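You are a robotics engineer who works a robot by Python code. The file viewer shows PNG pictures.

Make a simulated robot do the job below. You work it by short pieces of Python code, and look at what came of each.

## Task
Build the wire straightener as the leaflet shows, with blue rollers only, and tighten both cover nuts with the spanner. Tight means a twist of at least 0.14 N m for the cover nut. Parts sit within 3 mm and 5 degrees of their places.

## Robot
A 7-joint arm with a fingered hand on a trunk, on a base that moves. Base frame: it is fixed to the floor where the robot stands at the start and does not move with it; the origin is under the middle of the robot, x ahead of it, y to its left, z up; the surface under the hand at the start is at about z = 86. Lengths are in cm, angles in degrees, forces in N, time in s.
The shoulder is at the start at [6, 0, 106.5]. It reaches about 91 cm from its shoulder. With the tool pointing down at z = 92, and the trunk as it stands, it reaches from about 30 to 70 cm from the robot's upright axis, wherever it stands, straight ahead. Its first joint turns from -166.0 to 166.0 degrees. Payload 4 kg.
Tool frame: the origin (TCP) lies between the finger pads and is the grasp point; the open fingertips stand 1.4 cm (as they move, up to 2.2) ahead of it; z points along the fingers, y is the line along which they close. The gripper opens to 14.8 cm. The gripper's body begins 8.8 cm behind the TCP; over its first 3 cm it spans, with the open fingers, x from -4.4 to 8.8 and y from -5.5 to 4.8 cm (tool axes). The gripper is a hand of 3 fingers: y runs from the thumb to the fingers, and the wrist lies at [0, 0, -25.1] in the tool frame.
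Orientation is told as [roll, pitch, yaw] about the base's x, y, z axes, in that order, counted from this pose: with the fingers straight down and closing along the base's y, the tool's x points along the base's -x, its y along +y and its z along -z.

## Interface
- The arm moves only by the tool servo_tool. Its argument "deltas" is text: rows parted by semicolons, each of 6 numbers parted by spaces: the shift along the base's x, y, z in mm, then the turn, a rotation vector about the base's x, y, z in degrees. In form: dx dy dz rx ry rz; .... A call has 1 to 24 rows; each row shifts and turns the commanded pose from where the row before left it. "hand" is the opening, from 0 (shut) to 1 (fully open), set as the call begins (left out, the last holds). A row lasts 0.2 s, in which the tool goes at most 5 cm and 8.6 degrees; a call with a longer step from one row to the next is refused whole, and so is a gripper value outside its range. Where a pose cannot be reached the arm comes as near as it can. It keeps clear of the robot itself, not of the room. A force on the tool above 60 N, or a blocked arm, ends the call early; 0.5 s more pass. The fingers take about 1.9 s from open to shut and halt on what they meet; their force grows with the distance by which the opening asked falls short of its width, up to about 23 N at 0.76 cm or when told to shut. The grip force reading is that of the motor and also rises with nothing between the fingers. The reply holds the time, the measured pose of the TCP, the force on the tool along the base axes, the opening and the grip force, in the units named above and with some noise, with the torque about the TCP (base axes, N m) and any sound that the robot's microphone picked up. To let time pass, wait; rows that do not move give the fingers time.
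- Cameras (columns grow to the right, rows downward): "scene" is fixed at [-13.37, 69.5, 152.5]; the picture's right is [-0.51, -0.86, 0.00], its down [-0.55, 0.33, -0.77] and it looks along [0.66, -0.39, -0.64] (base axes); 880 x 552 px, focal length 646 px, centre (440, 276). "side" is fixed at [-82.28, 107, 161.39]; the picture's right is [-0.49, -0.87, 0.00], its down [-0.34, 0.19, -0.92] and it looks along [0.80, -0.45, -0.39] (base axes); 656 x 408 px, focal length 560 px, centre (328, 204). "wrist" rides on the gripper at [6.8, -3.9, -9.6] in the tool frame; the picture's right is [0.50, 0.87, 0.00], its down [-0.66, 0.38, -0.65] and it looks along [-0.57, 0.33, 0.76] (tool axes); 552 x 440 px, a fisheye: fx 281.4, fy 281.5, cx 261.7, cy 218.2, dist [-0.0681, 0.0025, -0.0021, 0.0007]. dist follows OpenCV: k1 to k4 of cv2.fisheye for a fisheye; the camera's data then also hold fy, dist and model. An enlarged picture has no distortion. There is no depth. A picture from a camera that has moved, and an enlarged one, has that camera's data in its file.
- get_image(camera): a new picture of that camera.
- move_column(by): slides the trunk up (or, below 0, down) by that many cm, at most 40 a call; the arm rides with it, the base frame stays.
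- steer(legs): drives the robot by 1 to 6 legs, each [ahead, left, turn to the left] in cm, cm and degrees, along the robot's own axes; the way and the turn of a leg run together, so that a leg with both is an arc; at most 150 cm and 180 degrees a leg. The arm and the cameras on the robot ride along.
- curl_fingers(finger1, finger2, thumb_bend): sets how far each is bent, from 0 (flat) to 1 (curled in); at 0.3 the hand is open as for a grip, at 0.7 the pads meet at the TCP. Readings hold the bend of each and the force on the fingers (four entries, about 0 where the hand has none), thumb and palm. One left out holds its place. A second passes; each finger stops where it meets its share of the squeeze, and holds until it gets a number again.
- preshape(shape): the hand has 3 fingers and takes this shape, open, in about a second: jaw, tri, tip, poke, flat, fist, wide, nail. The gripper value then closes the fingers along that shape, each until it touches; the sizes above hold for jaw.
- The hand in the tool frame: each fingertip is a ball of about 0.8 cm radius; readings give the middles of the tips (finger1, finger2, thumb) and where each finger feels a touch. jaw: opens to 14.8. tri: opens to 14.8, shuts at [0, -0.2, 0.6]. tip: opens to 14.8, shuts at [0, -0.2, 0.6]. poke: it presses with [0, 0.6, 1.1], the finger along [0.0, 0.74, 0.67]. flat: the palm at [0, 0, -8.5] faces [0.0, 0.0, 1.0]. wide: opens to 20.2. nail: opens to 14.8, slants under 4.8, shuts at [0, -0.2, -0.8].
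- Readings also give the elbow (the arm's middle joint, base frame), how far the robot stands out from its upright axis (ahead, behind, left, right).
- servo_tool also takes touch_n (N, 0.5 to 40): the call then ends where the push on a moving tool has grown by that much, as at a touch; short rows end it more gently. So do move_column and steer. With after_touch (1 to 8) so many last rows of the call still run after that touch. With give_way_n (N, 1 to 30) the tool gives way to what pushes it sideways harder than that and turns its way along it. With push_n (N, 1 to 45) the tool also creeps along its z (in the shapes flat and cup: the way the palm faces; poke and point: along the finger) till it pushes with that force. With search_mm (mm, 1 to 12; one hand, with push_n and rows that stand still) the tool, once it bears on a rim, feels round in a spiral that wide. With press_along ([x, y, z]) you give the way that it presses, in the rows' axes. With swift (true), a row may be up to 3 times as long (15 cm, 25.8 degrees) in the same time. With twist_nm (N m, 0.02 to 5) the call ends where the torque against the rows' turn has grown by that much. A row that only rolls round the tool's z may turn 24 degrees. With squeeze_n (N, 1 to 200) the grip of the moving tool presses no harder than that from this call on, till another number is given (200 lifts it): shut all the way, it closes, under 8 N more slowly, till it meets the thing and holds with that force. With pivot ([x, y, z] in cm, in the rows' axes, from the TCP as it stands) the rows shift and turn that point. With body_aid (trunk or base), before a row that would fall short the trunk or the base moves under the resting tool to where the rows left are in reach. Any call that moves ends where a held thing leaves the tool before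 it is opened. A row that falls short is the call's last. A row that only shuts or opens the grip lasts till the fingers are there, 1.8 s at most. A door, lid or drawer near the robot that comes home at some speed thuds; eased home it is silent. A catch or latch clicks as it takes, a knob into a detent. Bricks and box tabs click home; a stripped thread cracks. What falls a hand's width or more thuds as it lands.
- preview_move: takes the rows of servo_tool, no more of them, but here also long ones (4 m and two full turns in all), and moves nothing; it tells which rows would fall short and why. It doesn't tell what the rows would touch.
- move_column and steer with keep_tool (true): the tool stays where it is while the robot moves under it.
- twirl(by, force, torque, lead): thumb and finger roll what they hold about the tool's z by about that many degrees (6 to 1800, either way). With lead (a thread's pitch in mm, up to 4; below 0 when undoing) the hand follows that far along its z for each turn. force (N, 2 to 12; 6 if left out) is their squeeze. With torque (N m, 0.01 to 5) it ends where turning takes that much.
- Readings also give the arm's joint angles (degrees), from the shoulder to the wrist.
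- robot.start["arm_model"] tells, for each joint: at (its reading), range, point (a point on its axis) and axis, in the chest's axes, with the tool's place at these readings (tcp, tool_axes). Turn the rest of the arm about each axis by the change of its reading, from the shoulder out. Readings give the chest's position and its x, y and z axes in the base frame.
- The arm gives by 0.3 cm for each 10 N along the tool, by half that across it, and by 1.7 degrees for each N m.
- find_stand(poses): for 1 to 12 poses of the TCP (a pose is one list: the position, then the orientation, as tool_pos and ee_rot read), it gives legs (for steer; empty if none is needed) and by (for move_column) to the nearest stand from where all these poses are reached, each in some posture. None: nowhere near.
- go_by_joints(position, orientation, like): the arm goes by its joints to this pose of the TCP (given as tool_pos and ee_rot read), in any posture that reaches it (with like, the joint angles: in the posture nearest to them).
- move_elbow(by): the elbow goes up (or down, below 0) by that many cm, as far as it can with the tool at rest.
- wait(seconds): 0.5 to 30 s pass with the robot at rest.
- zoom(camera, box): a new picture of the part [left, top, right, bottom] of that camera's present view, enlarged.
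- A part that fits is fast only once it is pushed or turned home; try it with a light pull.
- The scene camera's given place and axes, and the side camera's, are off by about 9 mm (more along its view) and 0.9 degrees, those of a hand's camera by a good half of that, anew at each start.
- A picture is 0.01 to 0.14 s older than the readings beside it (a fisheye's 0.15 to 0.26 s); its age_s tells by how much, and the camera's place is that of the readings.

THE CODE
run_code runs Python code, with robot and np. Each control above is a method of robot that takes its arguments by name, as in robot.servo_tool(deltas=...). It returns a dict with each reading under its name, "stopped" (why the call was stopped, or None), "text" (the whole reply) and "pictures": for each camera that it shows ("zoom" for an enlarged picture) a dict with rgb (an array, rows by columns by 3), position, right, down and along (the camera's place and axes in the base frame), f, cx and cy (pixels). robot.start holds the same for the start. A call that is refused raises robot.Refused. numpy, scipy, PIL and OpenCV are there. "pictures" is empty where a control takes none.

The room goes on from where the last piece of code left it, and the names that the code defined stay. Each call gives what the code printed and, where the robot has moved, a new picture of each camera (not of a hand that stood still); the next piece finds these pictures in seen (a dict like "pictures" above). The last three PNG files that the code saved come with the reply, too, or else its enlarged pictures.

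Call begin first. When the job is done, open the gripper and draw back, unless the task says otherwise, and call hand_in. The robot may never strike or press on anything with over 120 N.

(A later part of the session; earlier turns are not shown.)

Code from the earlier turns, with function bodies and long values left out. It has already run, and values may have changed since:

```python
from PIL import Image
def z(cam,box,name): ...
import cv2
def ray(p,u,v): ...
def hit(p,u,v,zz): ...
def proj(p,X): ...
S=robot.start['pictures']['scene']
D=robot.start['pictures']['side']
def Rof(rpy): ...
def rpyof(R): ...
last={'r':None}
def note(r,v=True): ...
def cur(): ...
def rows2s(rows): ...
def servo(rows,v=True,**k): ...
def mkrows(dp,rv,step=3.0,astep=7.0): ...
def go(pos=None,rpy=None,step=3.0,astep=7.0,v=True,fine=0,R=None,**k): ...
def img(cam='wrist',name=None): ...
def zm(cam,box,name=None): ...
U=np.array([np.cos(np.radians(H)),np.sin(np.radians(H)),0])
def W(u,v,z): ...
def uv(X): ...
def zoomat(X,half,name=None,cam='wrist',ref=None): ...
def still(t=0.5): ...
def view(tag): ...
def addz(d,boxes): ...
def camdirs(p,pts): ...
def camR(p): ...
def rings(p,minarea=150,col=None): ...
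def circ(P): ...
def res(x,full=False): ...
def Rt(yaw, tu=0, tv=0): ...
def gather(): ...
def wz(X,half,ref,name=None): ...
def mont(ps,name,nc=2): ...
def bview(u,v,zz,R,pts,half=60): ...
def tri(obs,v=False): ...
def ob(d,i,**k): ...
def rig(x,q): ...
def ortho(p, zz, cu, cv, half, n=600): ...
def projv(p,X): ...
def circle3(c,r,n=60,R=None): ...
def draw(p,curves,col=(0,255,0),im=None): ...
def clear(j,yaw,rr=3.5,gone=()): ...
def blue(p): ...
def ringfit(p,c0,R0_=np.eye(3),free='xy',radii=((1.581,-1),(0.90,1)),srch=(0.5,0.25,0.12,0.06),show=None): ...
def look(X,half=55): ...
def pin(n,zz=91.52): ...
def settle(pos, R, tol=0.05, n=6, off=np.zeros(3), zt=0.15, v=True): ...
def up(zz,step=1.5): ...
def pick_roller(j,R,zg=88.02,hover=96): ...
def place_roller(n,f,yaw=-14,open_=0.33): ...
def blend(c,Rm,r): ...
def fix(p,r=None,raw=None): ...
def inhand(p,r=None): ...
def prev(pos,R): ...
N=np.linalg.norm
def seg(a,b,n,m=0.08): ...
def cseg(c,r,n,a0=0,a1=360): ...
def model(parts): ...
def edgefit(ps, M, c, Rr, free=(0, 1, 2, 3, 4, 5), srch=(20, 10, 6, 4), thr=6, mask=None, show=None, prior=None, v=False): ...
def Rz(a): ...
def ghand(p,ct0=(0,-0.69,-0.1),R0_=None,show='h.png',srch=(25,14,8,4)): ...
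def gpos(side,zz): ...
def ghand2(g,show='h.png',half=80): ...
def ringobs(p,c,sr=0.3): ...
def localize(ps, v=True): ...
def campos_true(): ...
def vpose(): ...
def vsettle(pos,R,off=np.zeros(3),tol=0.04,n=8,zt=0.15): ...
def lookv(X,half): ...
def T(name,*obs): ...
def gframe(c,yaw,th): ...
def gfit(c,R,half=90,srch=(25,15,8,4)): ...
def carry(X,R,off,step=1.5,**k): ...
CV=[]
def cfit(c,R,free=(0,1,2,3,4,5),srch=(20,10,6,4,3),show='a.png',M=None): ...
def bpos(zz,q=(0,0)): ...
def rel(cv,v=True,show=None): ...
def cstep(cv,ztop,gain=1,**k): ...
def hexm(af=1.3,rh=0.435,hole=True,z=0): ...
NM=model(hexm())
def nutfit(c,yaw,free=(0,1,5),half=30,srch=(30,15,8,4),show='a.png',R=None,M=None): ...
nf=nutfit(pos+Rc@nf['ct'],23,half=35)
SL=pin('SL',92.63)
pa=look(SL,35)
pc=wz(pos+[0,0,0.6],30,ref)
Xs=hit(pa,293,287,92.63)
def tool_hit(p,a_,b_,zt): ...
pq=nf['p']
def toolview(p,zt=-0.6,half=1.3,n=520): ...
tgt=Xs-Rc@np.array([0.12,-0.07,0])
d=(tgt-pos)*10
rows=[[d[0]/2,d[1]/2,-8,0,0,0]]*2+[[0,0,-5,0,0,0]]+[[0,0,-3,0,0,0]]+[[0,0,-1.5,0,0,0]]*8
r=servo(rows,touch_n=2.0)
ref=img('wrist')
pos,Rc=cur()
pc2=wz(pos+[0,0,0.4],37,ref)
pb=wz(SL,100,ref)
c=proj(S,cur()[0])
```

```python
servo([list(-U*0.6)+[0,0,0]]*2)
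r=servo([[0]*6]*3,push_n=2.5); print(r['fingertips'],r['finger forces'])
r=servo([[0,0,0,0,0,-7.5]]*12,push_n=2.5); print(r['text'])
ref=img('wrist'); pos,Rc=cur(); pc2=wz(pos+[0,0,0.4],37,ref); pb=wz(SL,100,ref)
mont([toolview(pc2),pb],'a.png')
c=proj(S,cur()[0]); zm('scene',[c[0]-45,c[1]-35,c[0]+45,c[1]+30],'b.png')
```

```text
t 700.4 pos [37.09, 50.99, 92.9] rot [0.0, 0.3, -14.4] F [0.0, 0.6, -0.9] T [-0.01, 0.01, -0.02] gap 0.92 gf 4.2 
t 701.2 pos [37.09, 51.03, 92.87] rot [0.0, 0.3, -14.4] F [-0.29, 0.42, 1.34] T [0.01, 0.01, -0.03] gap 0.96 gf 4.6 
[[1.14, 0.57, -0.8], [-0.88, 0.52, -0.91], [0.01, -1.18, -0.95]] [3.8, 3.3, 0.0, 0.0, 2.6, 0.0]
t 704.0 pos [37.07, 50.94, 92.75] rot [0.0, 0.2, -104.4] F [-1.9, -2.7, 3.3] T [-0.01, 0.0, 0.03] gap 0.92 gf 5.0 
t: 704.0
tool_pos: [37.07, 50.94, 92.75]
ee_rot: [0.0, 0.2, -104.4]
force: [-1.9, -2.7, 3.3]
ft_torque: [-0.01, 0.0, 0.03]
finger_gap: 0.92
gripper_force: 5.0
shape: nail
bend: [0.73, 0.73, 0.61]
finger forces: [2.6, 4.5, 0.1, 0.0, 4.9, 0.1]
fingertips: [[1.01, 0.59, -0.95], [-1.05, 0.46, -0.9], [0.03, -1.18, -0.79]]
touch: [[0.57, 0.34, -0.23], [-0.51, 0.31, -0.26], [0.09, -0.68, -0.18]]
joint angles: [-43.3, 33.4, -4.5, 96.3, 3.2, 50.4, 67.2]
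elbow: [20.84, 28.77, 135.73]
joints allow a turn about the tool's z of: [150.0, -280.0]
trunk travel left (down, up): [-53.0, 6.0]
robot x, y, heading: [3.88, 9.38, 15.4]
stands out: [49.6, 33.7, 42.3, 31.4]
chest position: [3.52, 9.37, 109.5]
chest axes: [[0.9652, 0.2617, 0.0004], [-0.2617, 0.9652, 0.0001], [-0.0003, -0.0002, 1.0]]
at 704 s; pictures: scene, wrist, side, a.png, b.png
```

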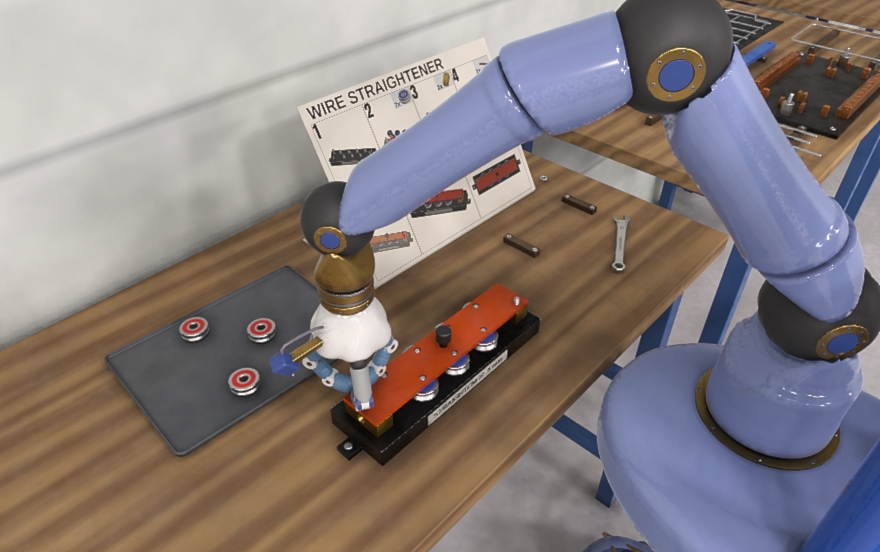

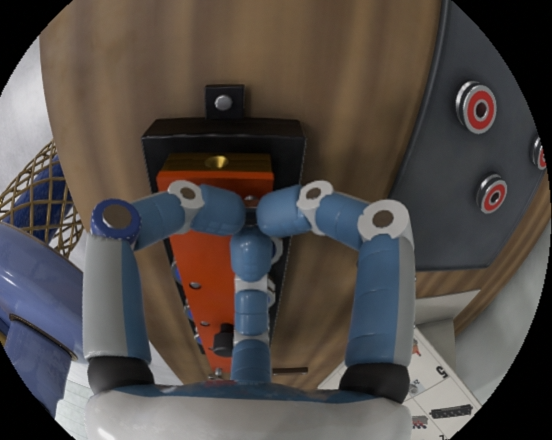

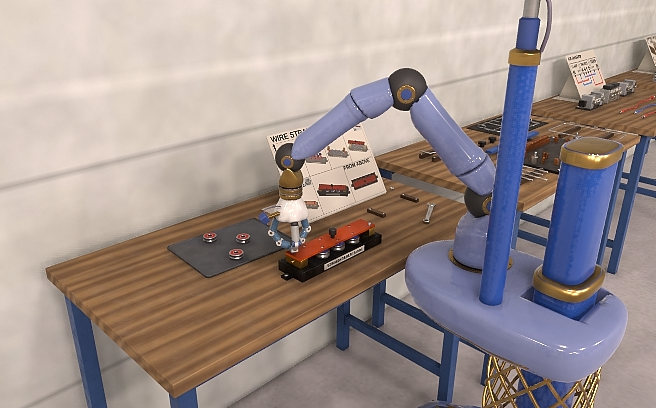

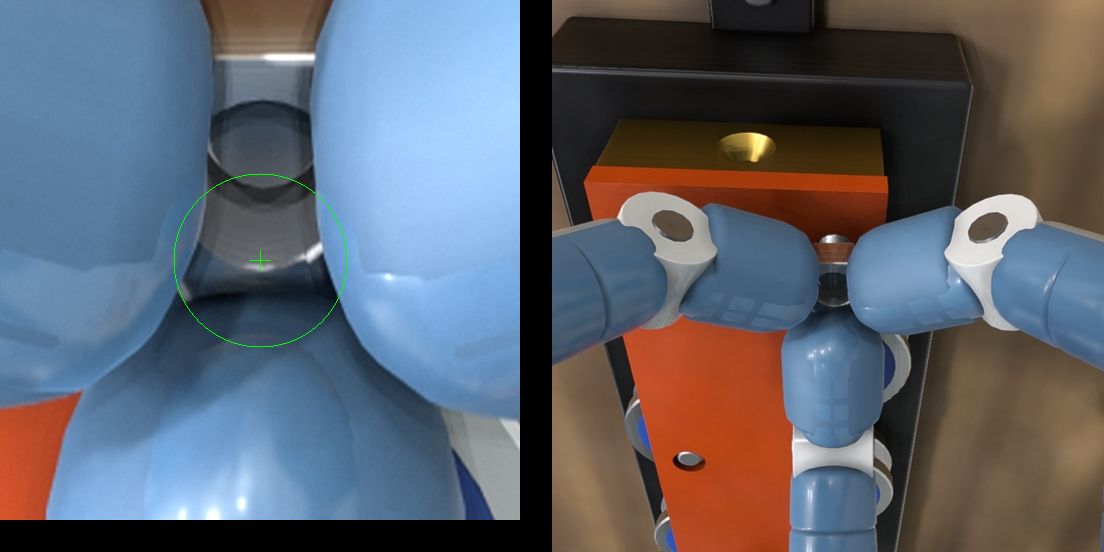

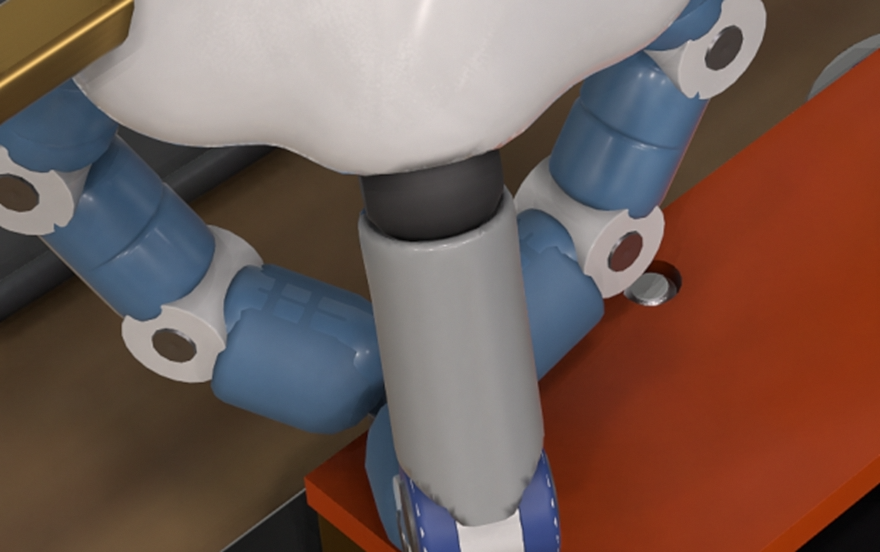

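```python
servo([[-0.4,-0.6,0,0,0,0]],v=False)
r=servo([[0,0,0,0,0,-7.5]]*16,push_n=2.5); print(r['fingertips'],r['finger forces'])
r=servo([[0]*6]*2,hand=0.17); r=still(0.5); print(r['mean force'])
nf=nutfit(SL+[0,0,0.45],-224+30,half=37,free=(0,1,5)); pA=nf['p']; print(nf['c']-SL)
c=proj(S,cur()[0]); zm('scene',[c[0]-45,c[1]-35,c[0]+45,c[1]+30],'b.png')
c=proj(D,SL); zm('side',[c[0]-30,c[1]-20,c[0]+30,c[1]+20],'c.png')
```

```text
t 708.0 pos [36.95, 51.19, 92.85] rot [0.1, 0.0, 135.7] F [-2.3, 1.8, 0.3] T [0.0, -0.01, 0.0] gap 0.86 gf 5.0 
[[0.97, 0.62, -0.76], [-1.05, 0.46, -0.9], [0.03, -1.18, -0.79]] [2.5, 5.2, 0.0, 0.0, 2.8, 0.1]
t 709.6 pos [37.21, 51.06, 92.8] rot [0.1, -0.1, 136.0] F [-0.77, 0.33, 0.14] T [-0.01, 0.0, 0.02] gap 2.48 gf 0.0 
[-0.42, -0.11, 0.07]
nut [49.434 39.308 93.08 ] yaw 166.2 n [0. 0. 1.] 87 88 ct [-0.057  0.039 -0.327]
[0.101 0.046 0.45 ]
at 711 s; pictures: scene, wrist, side, a.png, b.png, c.png
```

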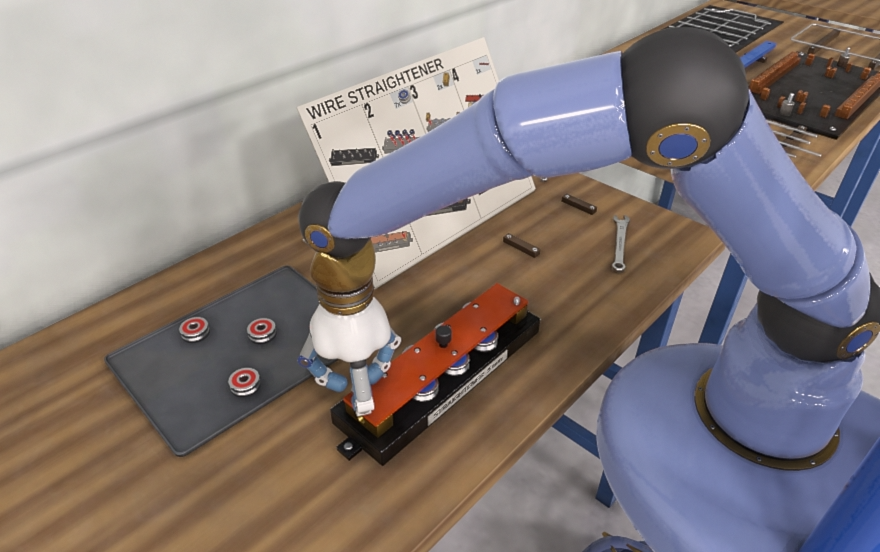

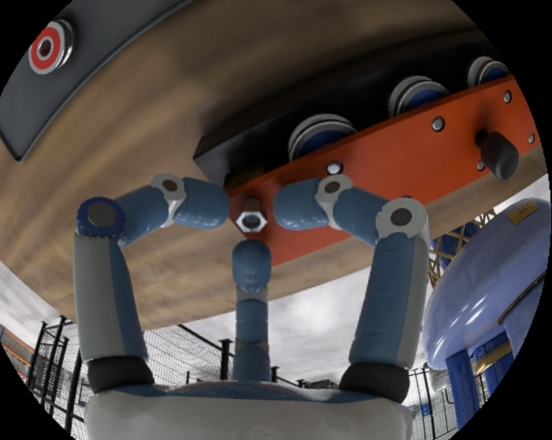

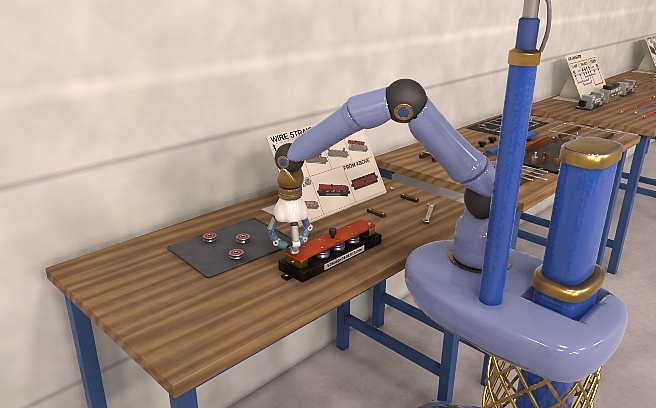

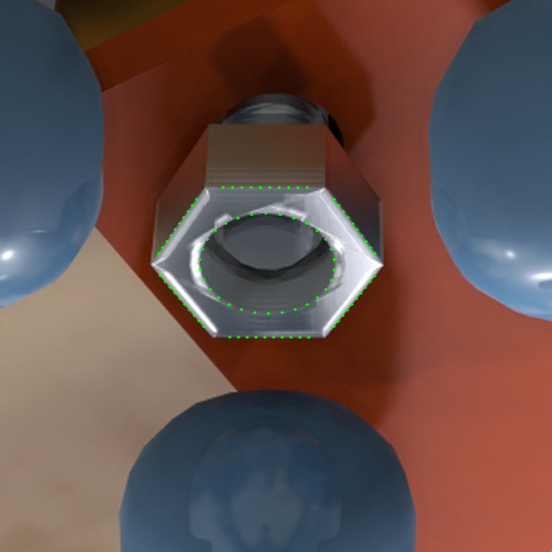

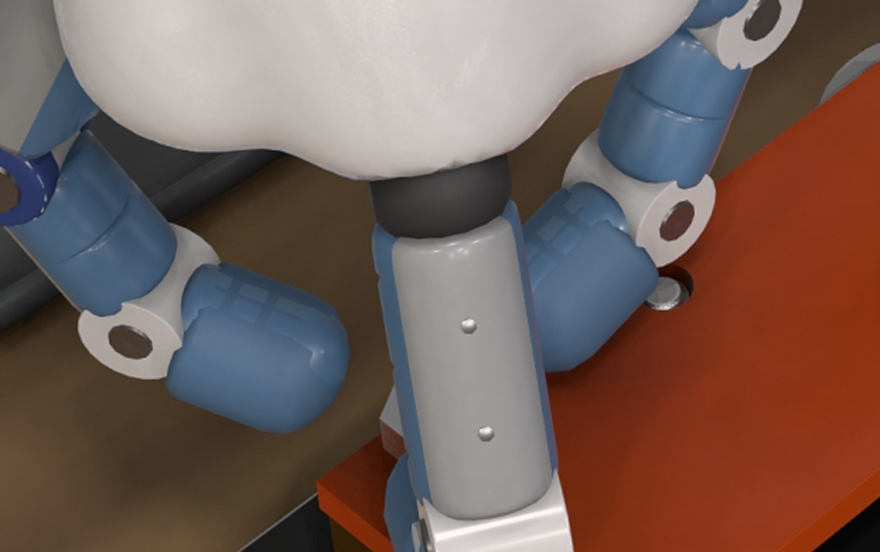

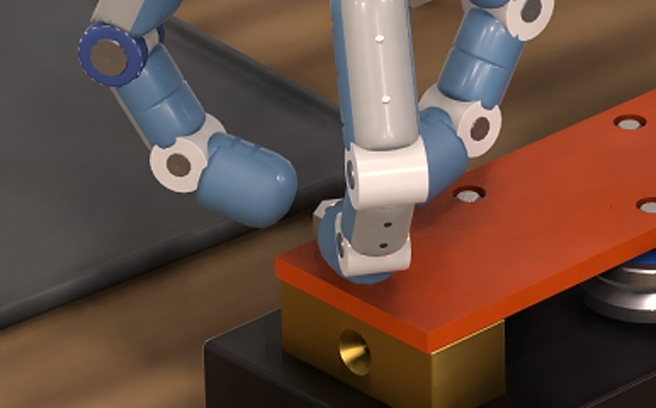

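```python
c0=cur()[0]
servo([[0,0,0,0,0,8]]*15)
go(None,R=Rt(-44),astep=8)
def nutz(stud,yaw0,z0,half=37,show='a.png'):
    best=None; p=look(np.r_[stud[:2],z0],half)
    for dy in (0,15,30,45):
        g=edgefit(p,NM,np.r_[stud[:2],z0],Rz(yaw0+dy),free=(0,1,5),srch=(25,12,6,3),thr=10)
        if best is None or g['inl']>best['inl']: best=g
    g=edgefit(p,NM,best['c'],best['R'],free=(0,1,5),srch=(3,),thr=10,show=show); g['p']=p
    g['ct']=p['Rtool'].T@(g['c']-p['ptool'])
    print('nut at',g['c']-stud,'flat dir %.1f'%(g['yaw']%60),g['inl'],'ct',g['ct']); return g
nf=nutz(SL,166,93.05); print(last['r']['joint angles'],last['r']['elbow'])
tp=np.r_[(nf['c'][:2]+SL[:2]+[0.05,0.04])/2,92.2]
settle(tp,Rt(-44),tol=0.06,n=4)
r=note(robot.twirl(by=720,force=4,torque=0.04,lead=1.25)); print(r['text'])
```

```text
t 714.2 pos [37.05, 51.13, 92.63] rot [0.2, 0.0, -104.4] F [-0.1, -0.3, 0.1] T [0.01, -0.02, 0.0] gap 2.48 gf 0.1 
t 716.3 pos [37.17, 50.99, 92.67] rot [-0.1, 0.0, -43.8] F [-0.7, -1.0, 0.7] T [0.02, -0.02, 0.01] gap 2.48 gf 0.1 
nut at [-0.01   0.052  0.42 ] flat dir 46.0 66 ct [ 0.214 -0.061 -0.354]
[-35.1, 33.7, 6.4, 96.0, -4.5, 50.7, 12.5] [22.85, 27.79, 135.28]
settled err [-0.119 -0.041 -0.09 ] rot [0.0, 0.0, -44.0] n 3
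t 758.4 pos [37.16, 51.09, 92.29] rot [-0.1, -0.8, 135.9] F [-0.2, -0.34, 0.2] T [0.01, -0.02, 0.01] gap 1.68 gf 0.1 
t: 758.4
tool_pos: [37.16, 51.09, 92.29]
ee_rot: [-0.1, -0.8, 135.9]
force: [-1.1, -0.3, 0.0]
mean force: [-0.2, -0.34, 0.2]
ft_torque: [0.01, -0.02, 0.01]
finger_gap: 1.68
gripper_force: 0.1
shape: nail
bend: [0.71, 0.71, 0.58]
finger forces: [0.1, 0.0, 0.0, 0.0, 0.0, 0.1]
fingertips: [[1.42, 0.89, -0.9], [-1.37, 0.86, -0.76], [-0.03, -1.64, -0.93]]
joint angles: [-66.4, 39.1, -37.3, 96.4, 29.1, 54.3, 167.1]
elbow: [15.27, 33.83, 133.61]
trunk travel left (down, up): [-53.0, 6.0]
robot x, y, heading: [3.88, 9.39, 15.4]
stands out: [53.2, 33.7, 36.2, 31.4]
chest position: [3.43, 9.41, 109.3]
chest axes: [[0.9652, 0.2617, 0.0], [-0.2617, 0.9652, -0.0002], [0.0, 0.0002, 1.0]]
fingers rolled: 720.0
strokes: 5
at 758 s; pictures: scene, wrist, side, a.png
```

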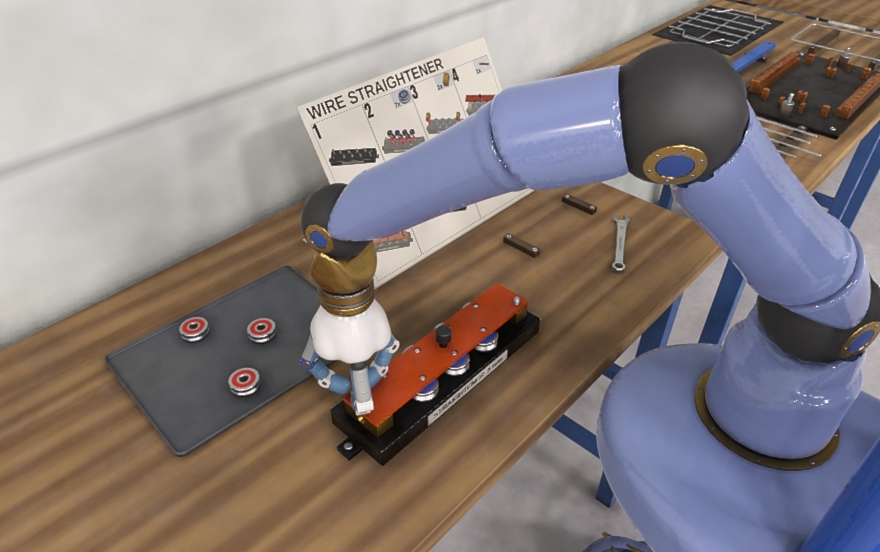

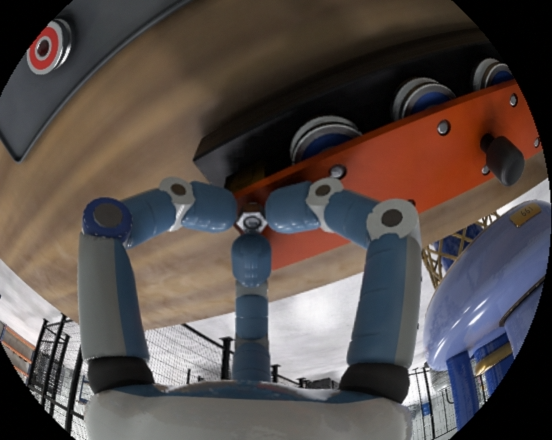

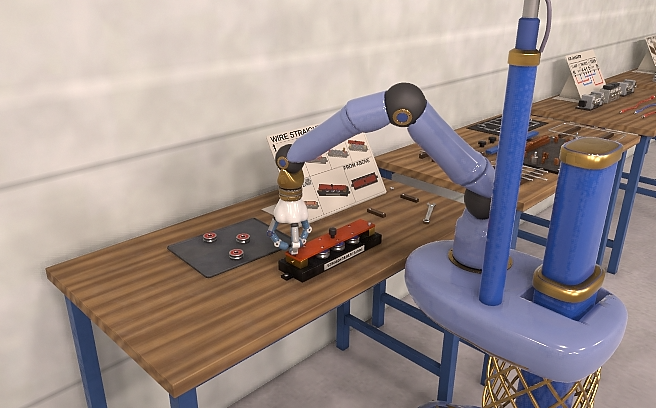

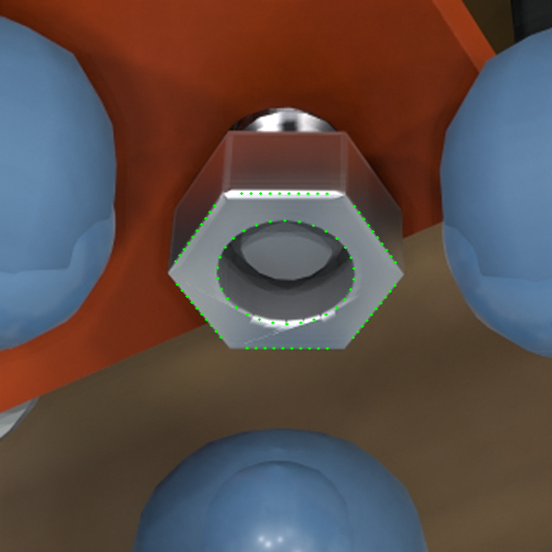

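```python
servo([[0]*6]*2,hand=0.17,v=False)
nf=nutz(SL,166,92.8)
servo([[0,0,10,0,0,0]]*3,v=False); still()
c=proj(S,SL); zm('scene',[c[0]-25,c[1]-18,c[0]+25,c[1]+18],'b.png')
c=proj(D,SL); zm('side',[c[0]-30,c[1]-20,c[0]+30,c[1]+20],'c.png')
```

```text
nut at [0.144 0.015 0.17 ] flat dir 48.7 86 ct [ 0.057  0.031 -0.511]
at 761 s; pictures: scene, wrist, side, a.png, b.png, c.png
```

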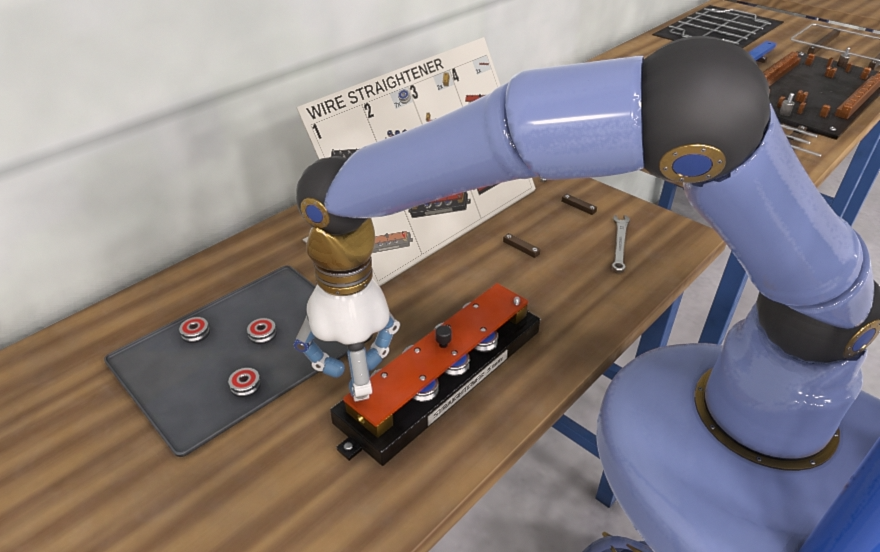

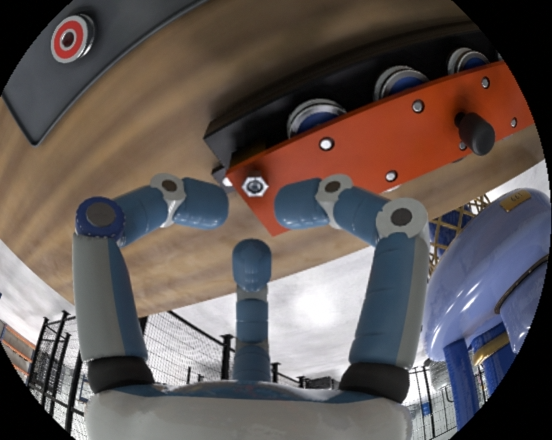

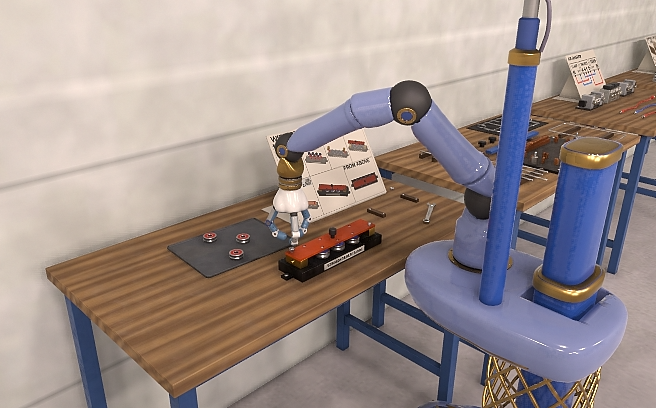

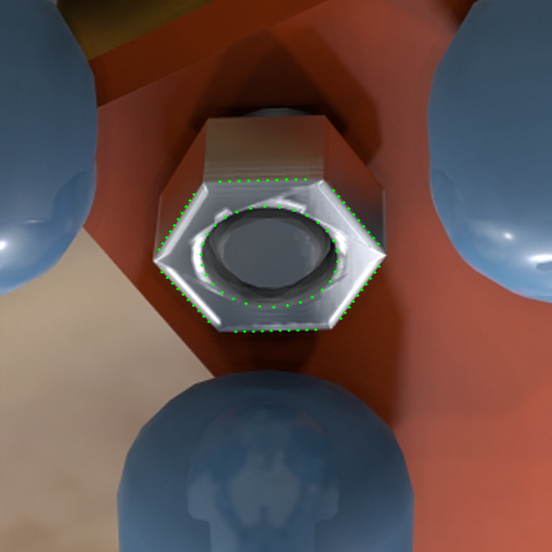

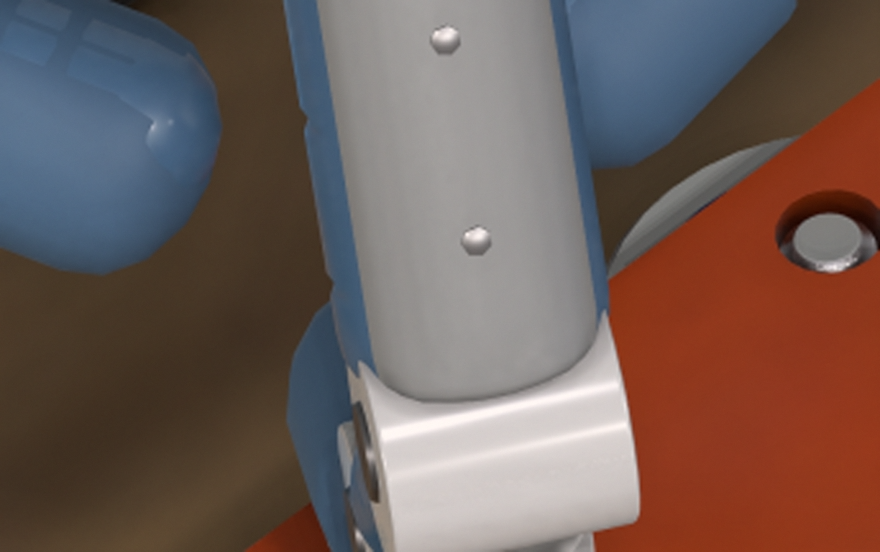

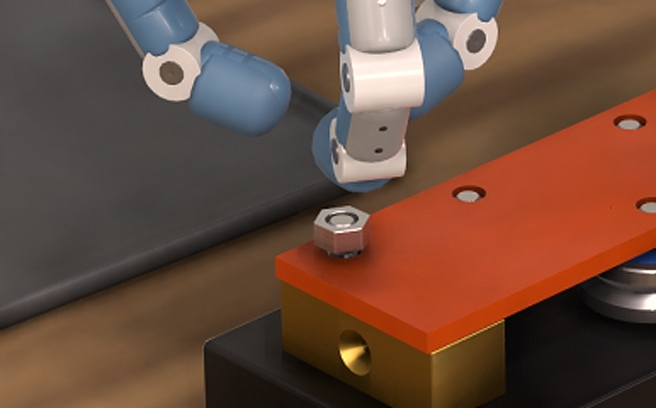

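```python
servo([[0,0,0,0,0,8]]*15,v=False)
go(None,R=Rt(-41),astep=8,v=False)
NL=np.r_[SL[:2]+[0.05,0.04],0]
go(NL+[0,0,93],R=Rt(-41),step=1,v=False)
settle(NL+[0,0,92.0],Rt(-41),tol=0.06,n=4,zt=0.1)
r=note(robot.twirl(by=720,force=4,torque=0.04,lead=1.25)); print(r['text'].split('chest axes')[1])
servo([[0]*6]*2,hand=0.17,v=False)
nf=nutz(SL,166,92.5)
servo([[0,0,10,0,0,0]]*3,v=False); still()
c=proj(D,SL); zm('side',[c[0]-30,c[1]-20,c[0]+30,c[1]+20],'c.png')
```

```text
settled err [-0.029 -0.067 -0.01 ] rot [-0.1, 0.0, -41.0] n 3
t 809.7 pos [36.95, 51.09, 92.21] rot [-0.5, -0.2, 137.8] F [0.22, -0.07, 0.07] T [0.0, -0.02, 0.02] gap 1.69 gf 0.1 
: [[0.9652, 0.2617, 0.0], [-0.2617, 0.9652, -0.0002], [0.0, 0.0002, 1.0]]
fingers rolled: 720.0
strokes: 5
nut at [ 0.023 -0.026 -0.13 ] flat dir 48.0 84 ct [ 0.101  0.004 -0.293]
at 812 s; pictures: scene, wrist, side, a.png, c.png
```

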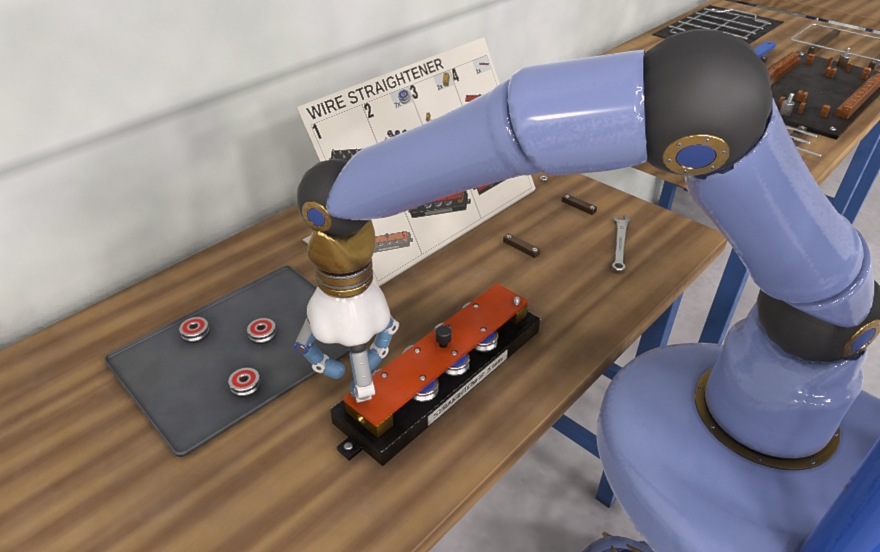

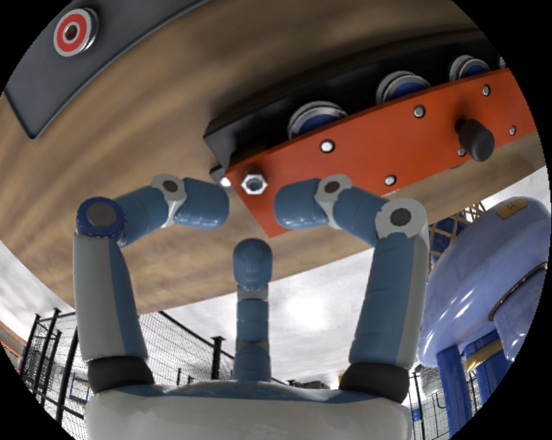

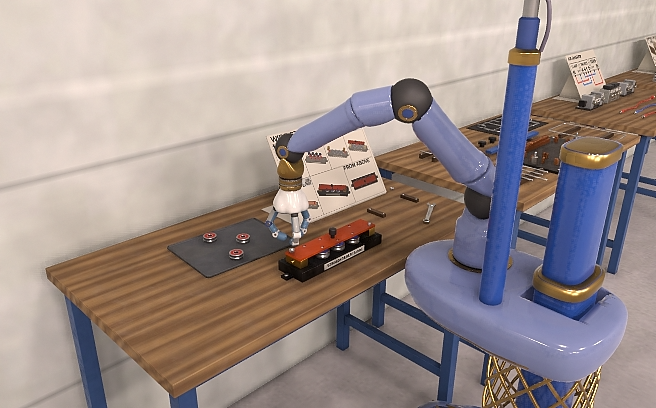

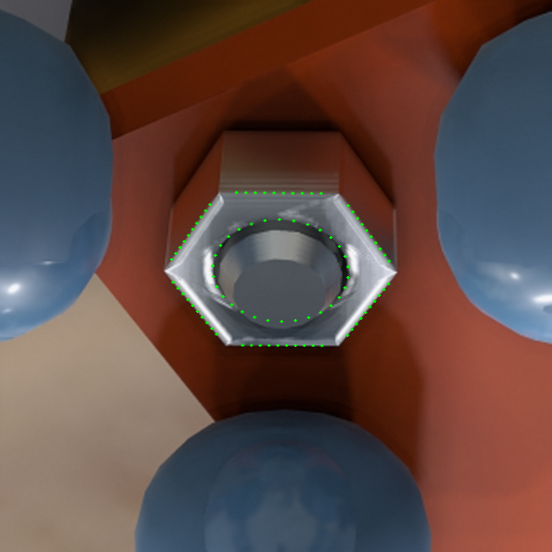

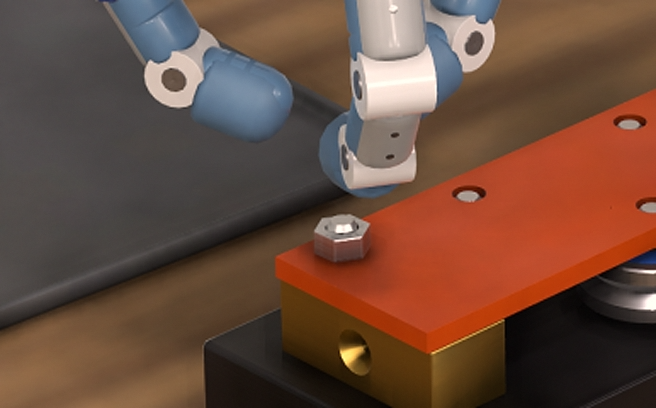

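```python
servo([[0,0,0,0,0,8]]*15,v=False)
go(None,R=Rt(-42),astep=8,v=False)
go(NL+[0,0,93],R=Rt(-42),step=1,v=False)
settle(NL+[0,0,91.92],Rt(-42),tol=0.06,n=4,zt=0.1)
r=note(robot.twirl(by=540,force=4,torque=0.04,lead=1.25)); print(r['text'].split('chest axes')[1])
servo([[0]*6]*2,hand=0.17,v=False)
nf=nutz(SL,166,92.38)
servo([[0,0,10,0,0,0]]*3,v=False); still()
c=proj(D,SL); zm('side',[c[0]-30,c[1]-20,c[0]+30,c[1]+20],'c.png')
```

```text
settled err [-0.039  0.143 -0.07 ] rot [0.0, -0.2, -42.0] n 3
t 847.9 pos [37.03, 51.07, 92.26] rot [0.1, -0.2, -74.9] F [-0.01, -0.03, 0.23] T [-0.03, -0.02, -0.01] gap 1.5 gf 0.0 STOP:the twist at the wrist rose to the torque asked for
: [[0.9652, 0.2617, -0.0001], [-0.2617, 0.9652, -0.0002], [0.0, 0.0002, 1.0]]
fingers rolled: 260.0
strokes: 4
stopped: the twist at the wrist rose to the torque asked for
nut at [ 0.066 -0.006 -0.25 ] flat dir 21.8 44 ct [-0.027  0.037 -0.115]
at 851 s; pictures: scene, wrist, side, a.png, c.png
```

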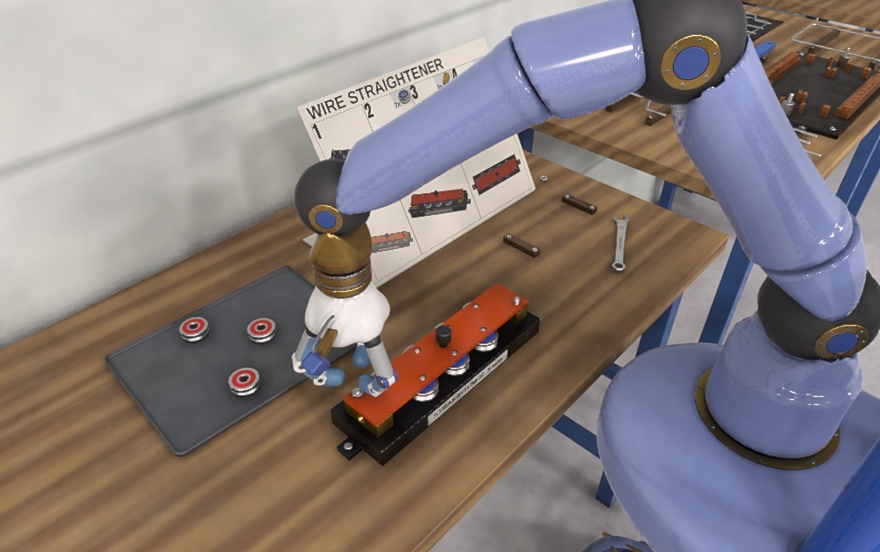

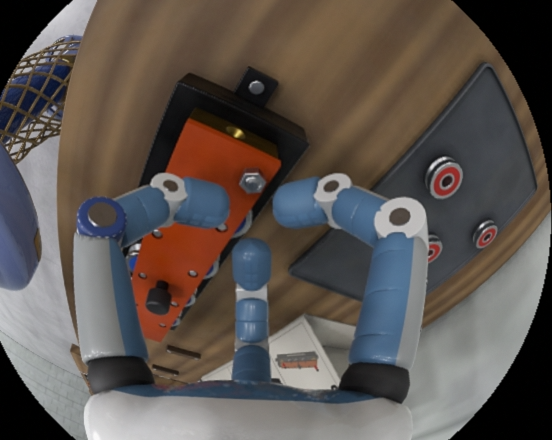

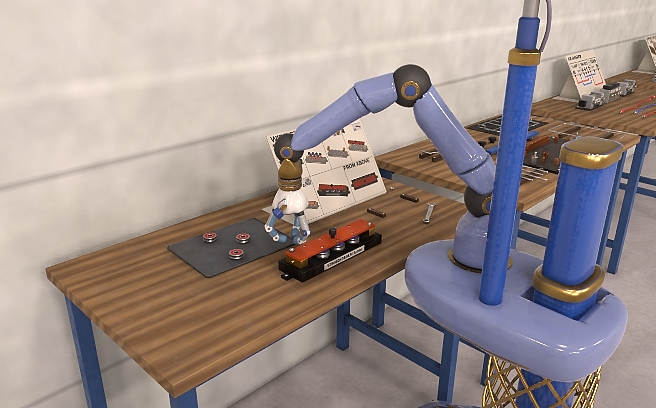

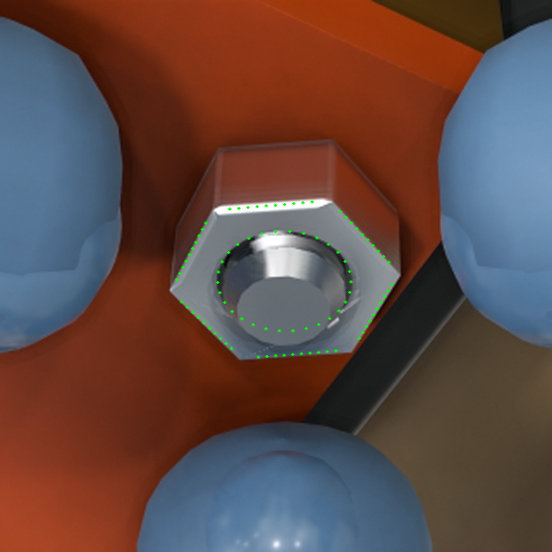

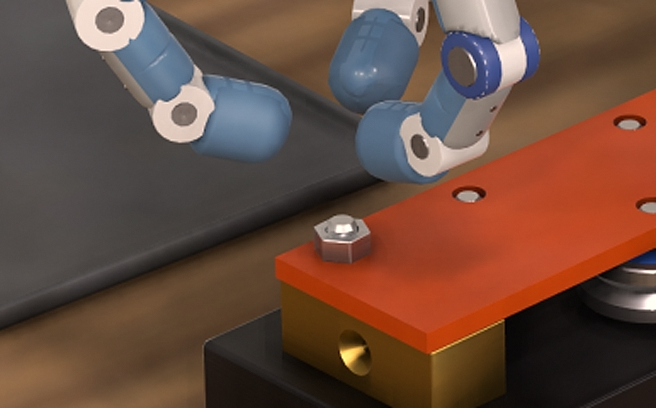

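```python
up(101); go(W(47,15,103),R=Rt(-30))
r=note(robot.steer(legs=[[0,-8,0]])); print(r['robot x, y, heading'],uv(r['chest position']))
go(W(55,-22,100),R=Rt(-20))
go(W(61,-27,96),R=Rt(-14.5))
N2=W(68.57,-26.29,86.68)
pa=look(N2,110); refa=fix(img('wrist'))
go(W(64,-31,97),R=Rt(30))
pb=look(N2,110); refb=fix(img('wrist'))
mont([pa,pb,refa,refb],'a.png'); print(last['r']['joint angles'])
```

```text
t 854.2 pos [41.27, 27.01, 102.77] rot [0.1, 0.2, -29.8] F [0.2, -0.3, 0.2] T [0.0, 0.03, -0.02] gap 2.31 gf 0.0 
t 855.5 pos [43.33, 19.32, 102.83] rot [0.0, 0.2, -29.9] F [0.0, -0.1, 0.7] T [0.03, 0.04, 0.01] gap 2.31 gf 0.1 
[5.57, 1.47, 15.4] [  5.796  -0.02  109.62 ]
t 858.2 pos [58.9, -6.41, 100.03] rot [-0.1, 0.1, -19.9] F [0.7, 1.0, 0.1] T [0.0, -0.01, -0.05] gap 2.31 gf 0.0 
t 859.3 pos [65.77, -9.6, 95.8] rot [0.1, -0.2, -14.7] F [0.0, 0.3, -0.5] T [0.01, -0.01, -0.01] gap 2.31 gf 0.1 
t 861.7 pos [69.98, -12.83, 97.09] rot [0.0, 0.0, 30.1] F [-0.3, 1.0, 0.2] T [0.03, -0.01, -0.01] gap 2.31 gf 0.1 
[29.7, 51.9, -1.9, 53.8, 1.5, 74.4, -136.1]
at 862 s; pictures: scene, wrist, side, a.png
```

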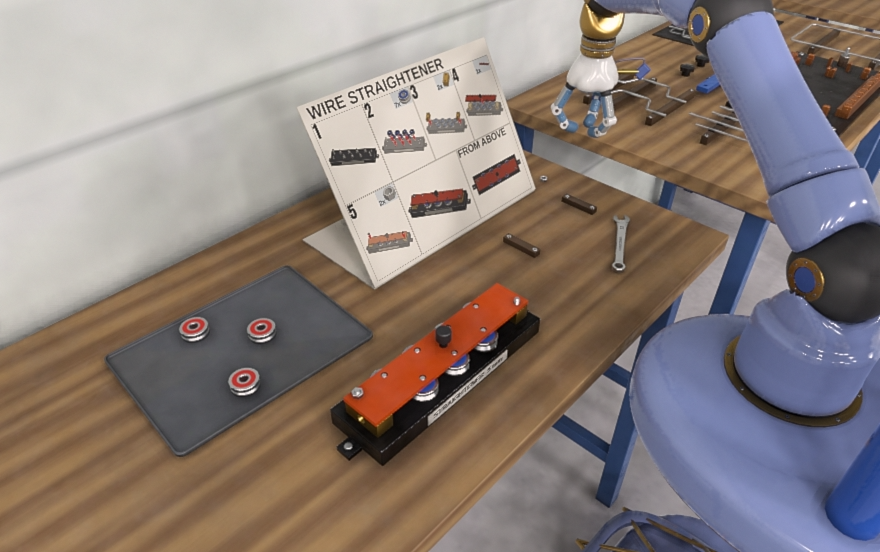

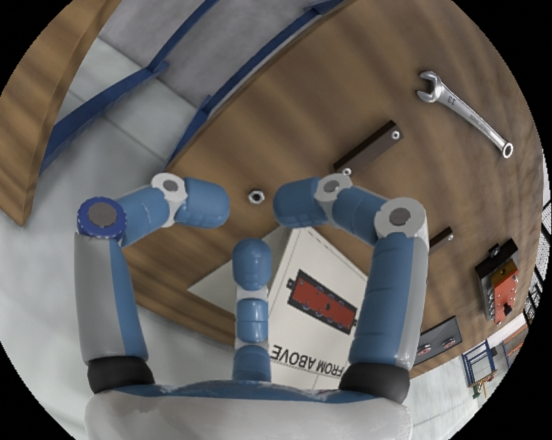

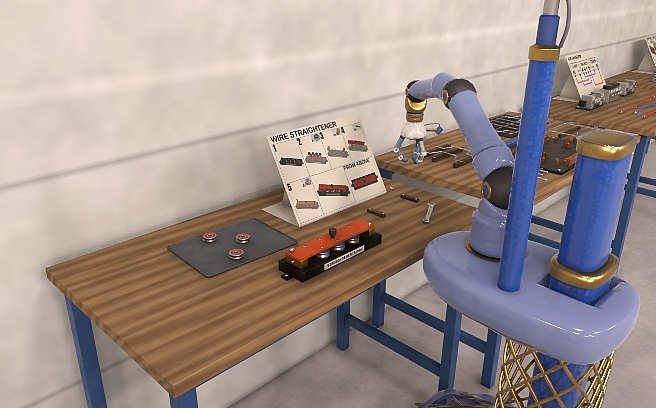

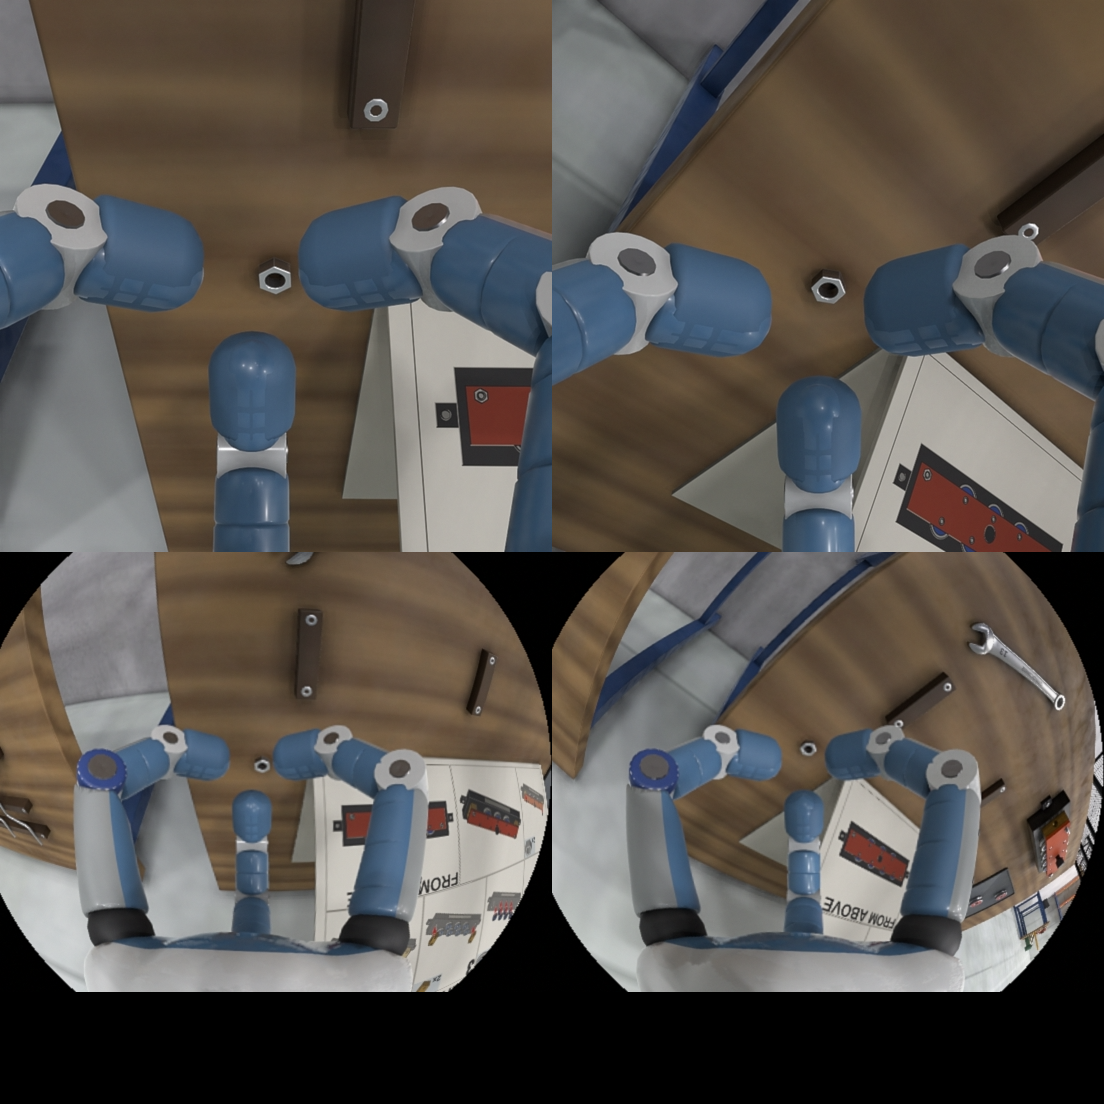

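```python
T('nut',(pa,275,280),(pb,277,290))
T('foot corner',(pa,343,497),(pb,120,496))
T('print nut',(pa,481,396),(pb,375,475))
T('print tab',(pa,446,415),(pb,351,476))
print('front corner',uv(hit(CV[0],133,398,86.3)),uv(hit(CV[2],362,424,86.3)))
# panel plane from printed points and the front edge
Pn=T('print corner',(pa,463,465),(pb,342,521))
c0=hit(CV[0],133,398,86.3); c1=hit(CV[0],540,400,86.3); nrm=np.cross(c1-c0,Pn-c0); nrm/=N(nrm); print(uv(nrm))
def onpl(p,a_,b_):
    d=ray(p,a_,b_); return p['position']+d*((c0-p['position'])@nrm/(d@nrm))
for a_,b_ in [(387,310),(396,450),(402,550)]: print(uv(onpl(pa,a_,b_)))
print(uv(onpl(refa,316,385)))
print('rest',uv(hit(pa,353,128,87.25)),uv(hit(pa,397,127,87.25)),'bench end',uv(hit(pa,100,300,86.05)))
p=look(N2,37); Image.fromarray(p['rgb']).save('a.png')
```

```text
nut [ 68.687 -26.302  86.597] [0.022, 0.022]
foot corner [ 86.815 -21.973  86.19 ] [0.031, 0.031]
print nut [ 70.329 -18.526  91.393] [0.009, 0.009]
print tab [ 70.58  -19.951  92.062] [0.029, 0.029]
front corner [ 67.374 -21.887  86.3  ] [ 67.387 -22.19   86.3  ]
print corner [ 71.712 -19.405  93.471] [0.017, 0.017]
[ 0.857 -0.009 -0.515]
[ 68.669 -21.87   88.453]
[ 71.43  -21.831  93.042]
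[ 73.187 -21.822  95.963]
[ 75.863 -21.728 100.41 ]
rest [ 61.483 -23.741  87.25 ] [ 61.442 -22.283  87.25 ] bench end [ 70.373 -34.028  86.05 ]
at 863 s; pictures: scene, wrist, side, a.png
```

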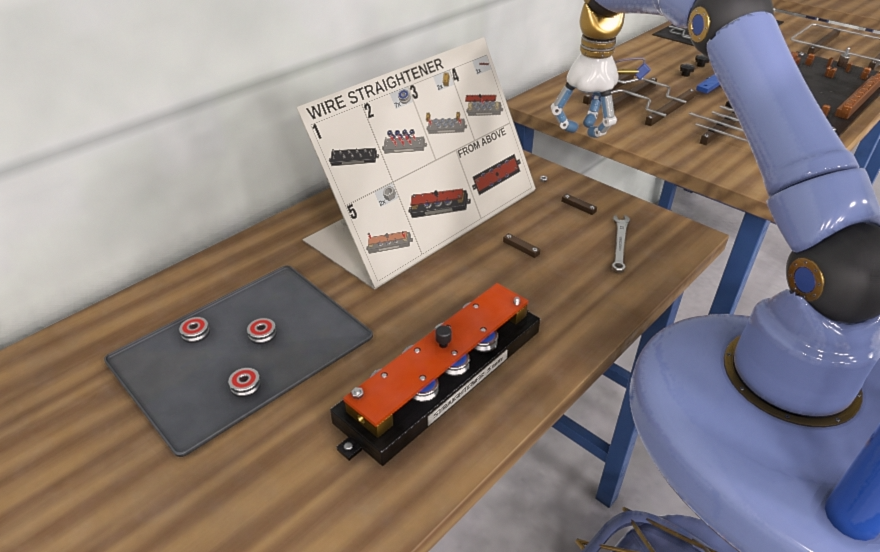

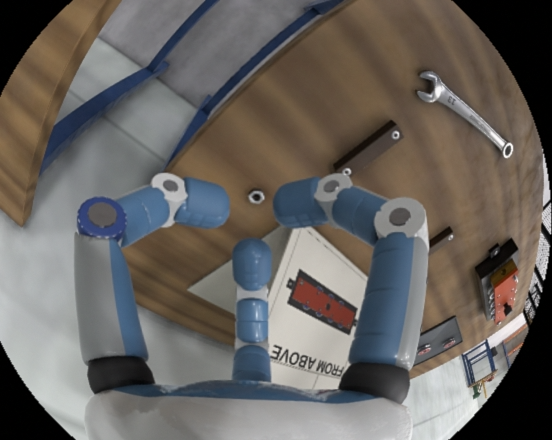

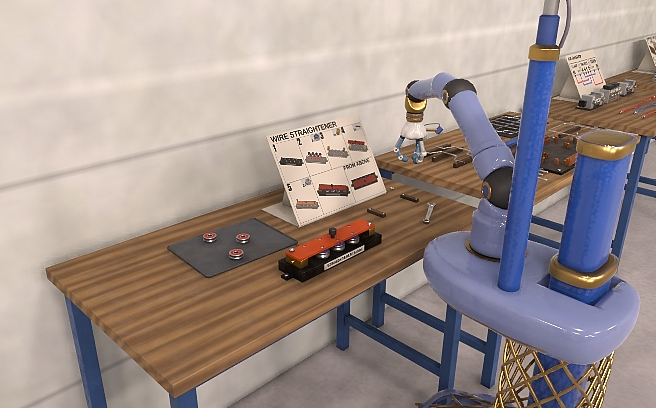

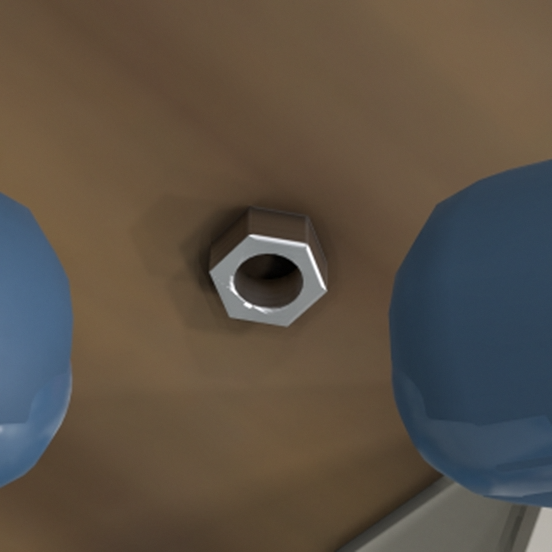

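```python
P=np.array([hit(p,a_,b_,86.65) for a_,b_ in [(248,235),(306,243),(327,290),(287,326),(230,317),(209,271)]]); c=P.mean(0)
print(uv(c),(np.degrees(np.arctan2(*(P-c)[:,1::-1].T))-30)%60)
def leafclear(yaw,c):
    m=99
    edge=np.array([W(67.3+0.6*h,-21.9+dv,86.1+h) for h in np.arange(0,20,0.25) for dv in (0,0.5,1,1.5,2,3)])
    for a_ in (-90,150,30):
        e=Rz(yaw+a_)@[1,0,0]
        pts=[(2,0.8),(3,1.1),(4.1,1.5),(4.8,2.6),(5.5,3.8),(5.0,5.5),(4.5,7),(4.2,9)]
        for r_,h in pts: m=min(m,N(edge-(np.r_[c[:2],86.05+h]+r_*e),axis=1).min()-1.1)
    return m
print([(y,round(leafclear(y,c),1)) for y in range(-30,35,5)])
```

```text
[ 68.67  -26.353  86.65 ] [49.106 51.017 49.402 48.716 50.041 48.643]
[(-30, np.float64(-0.4)), (-25, np.float64(-0.1)), (-20, np.float64(0.2)), (-15, np.float64(0.5)), (-10, np.float64(0.8)), (-5, np.float64(1.1)), (0, np.float64(1.4)), (5, np.float64(1.7)), (10, np.float64(1.6)), (15, np.float64(1.3)), (20, np.float64(1.0)), (25, np.float64(0.6)), (30, np.float64(0.3))]
at 863 s; pictures: none, as the robot has not moved
```

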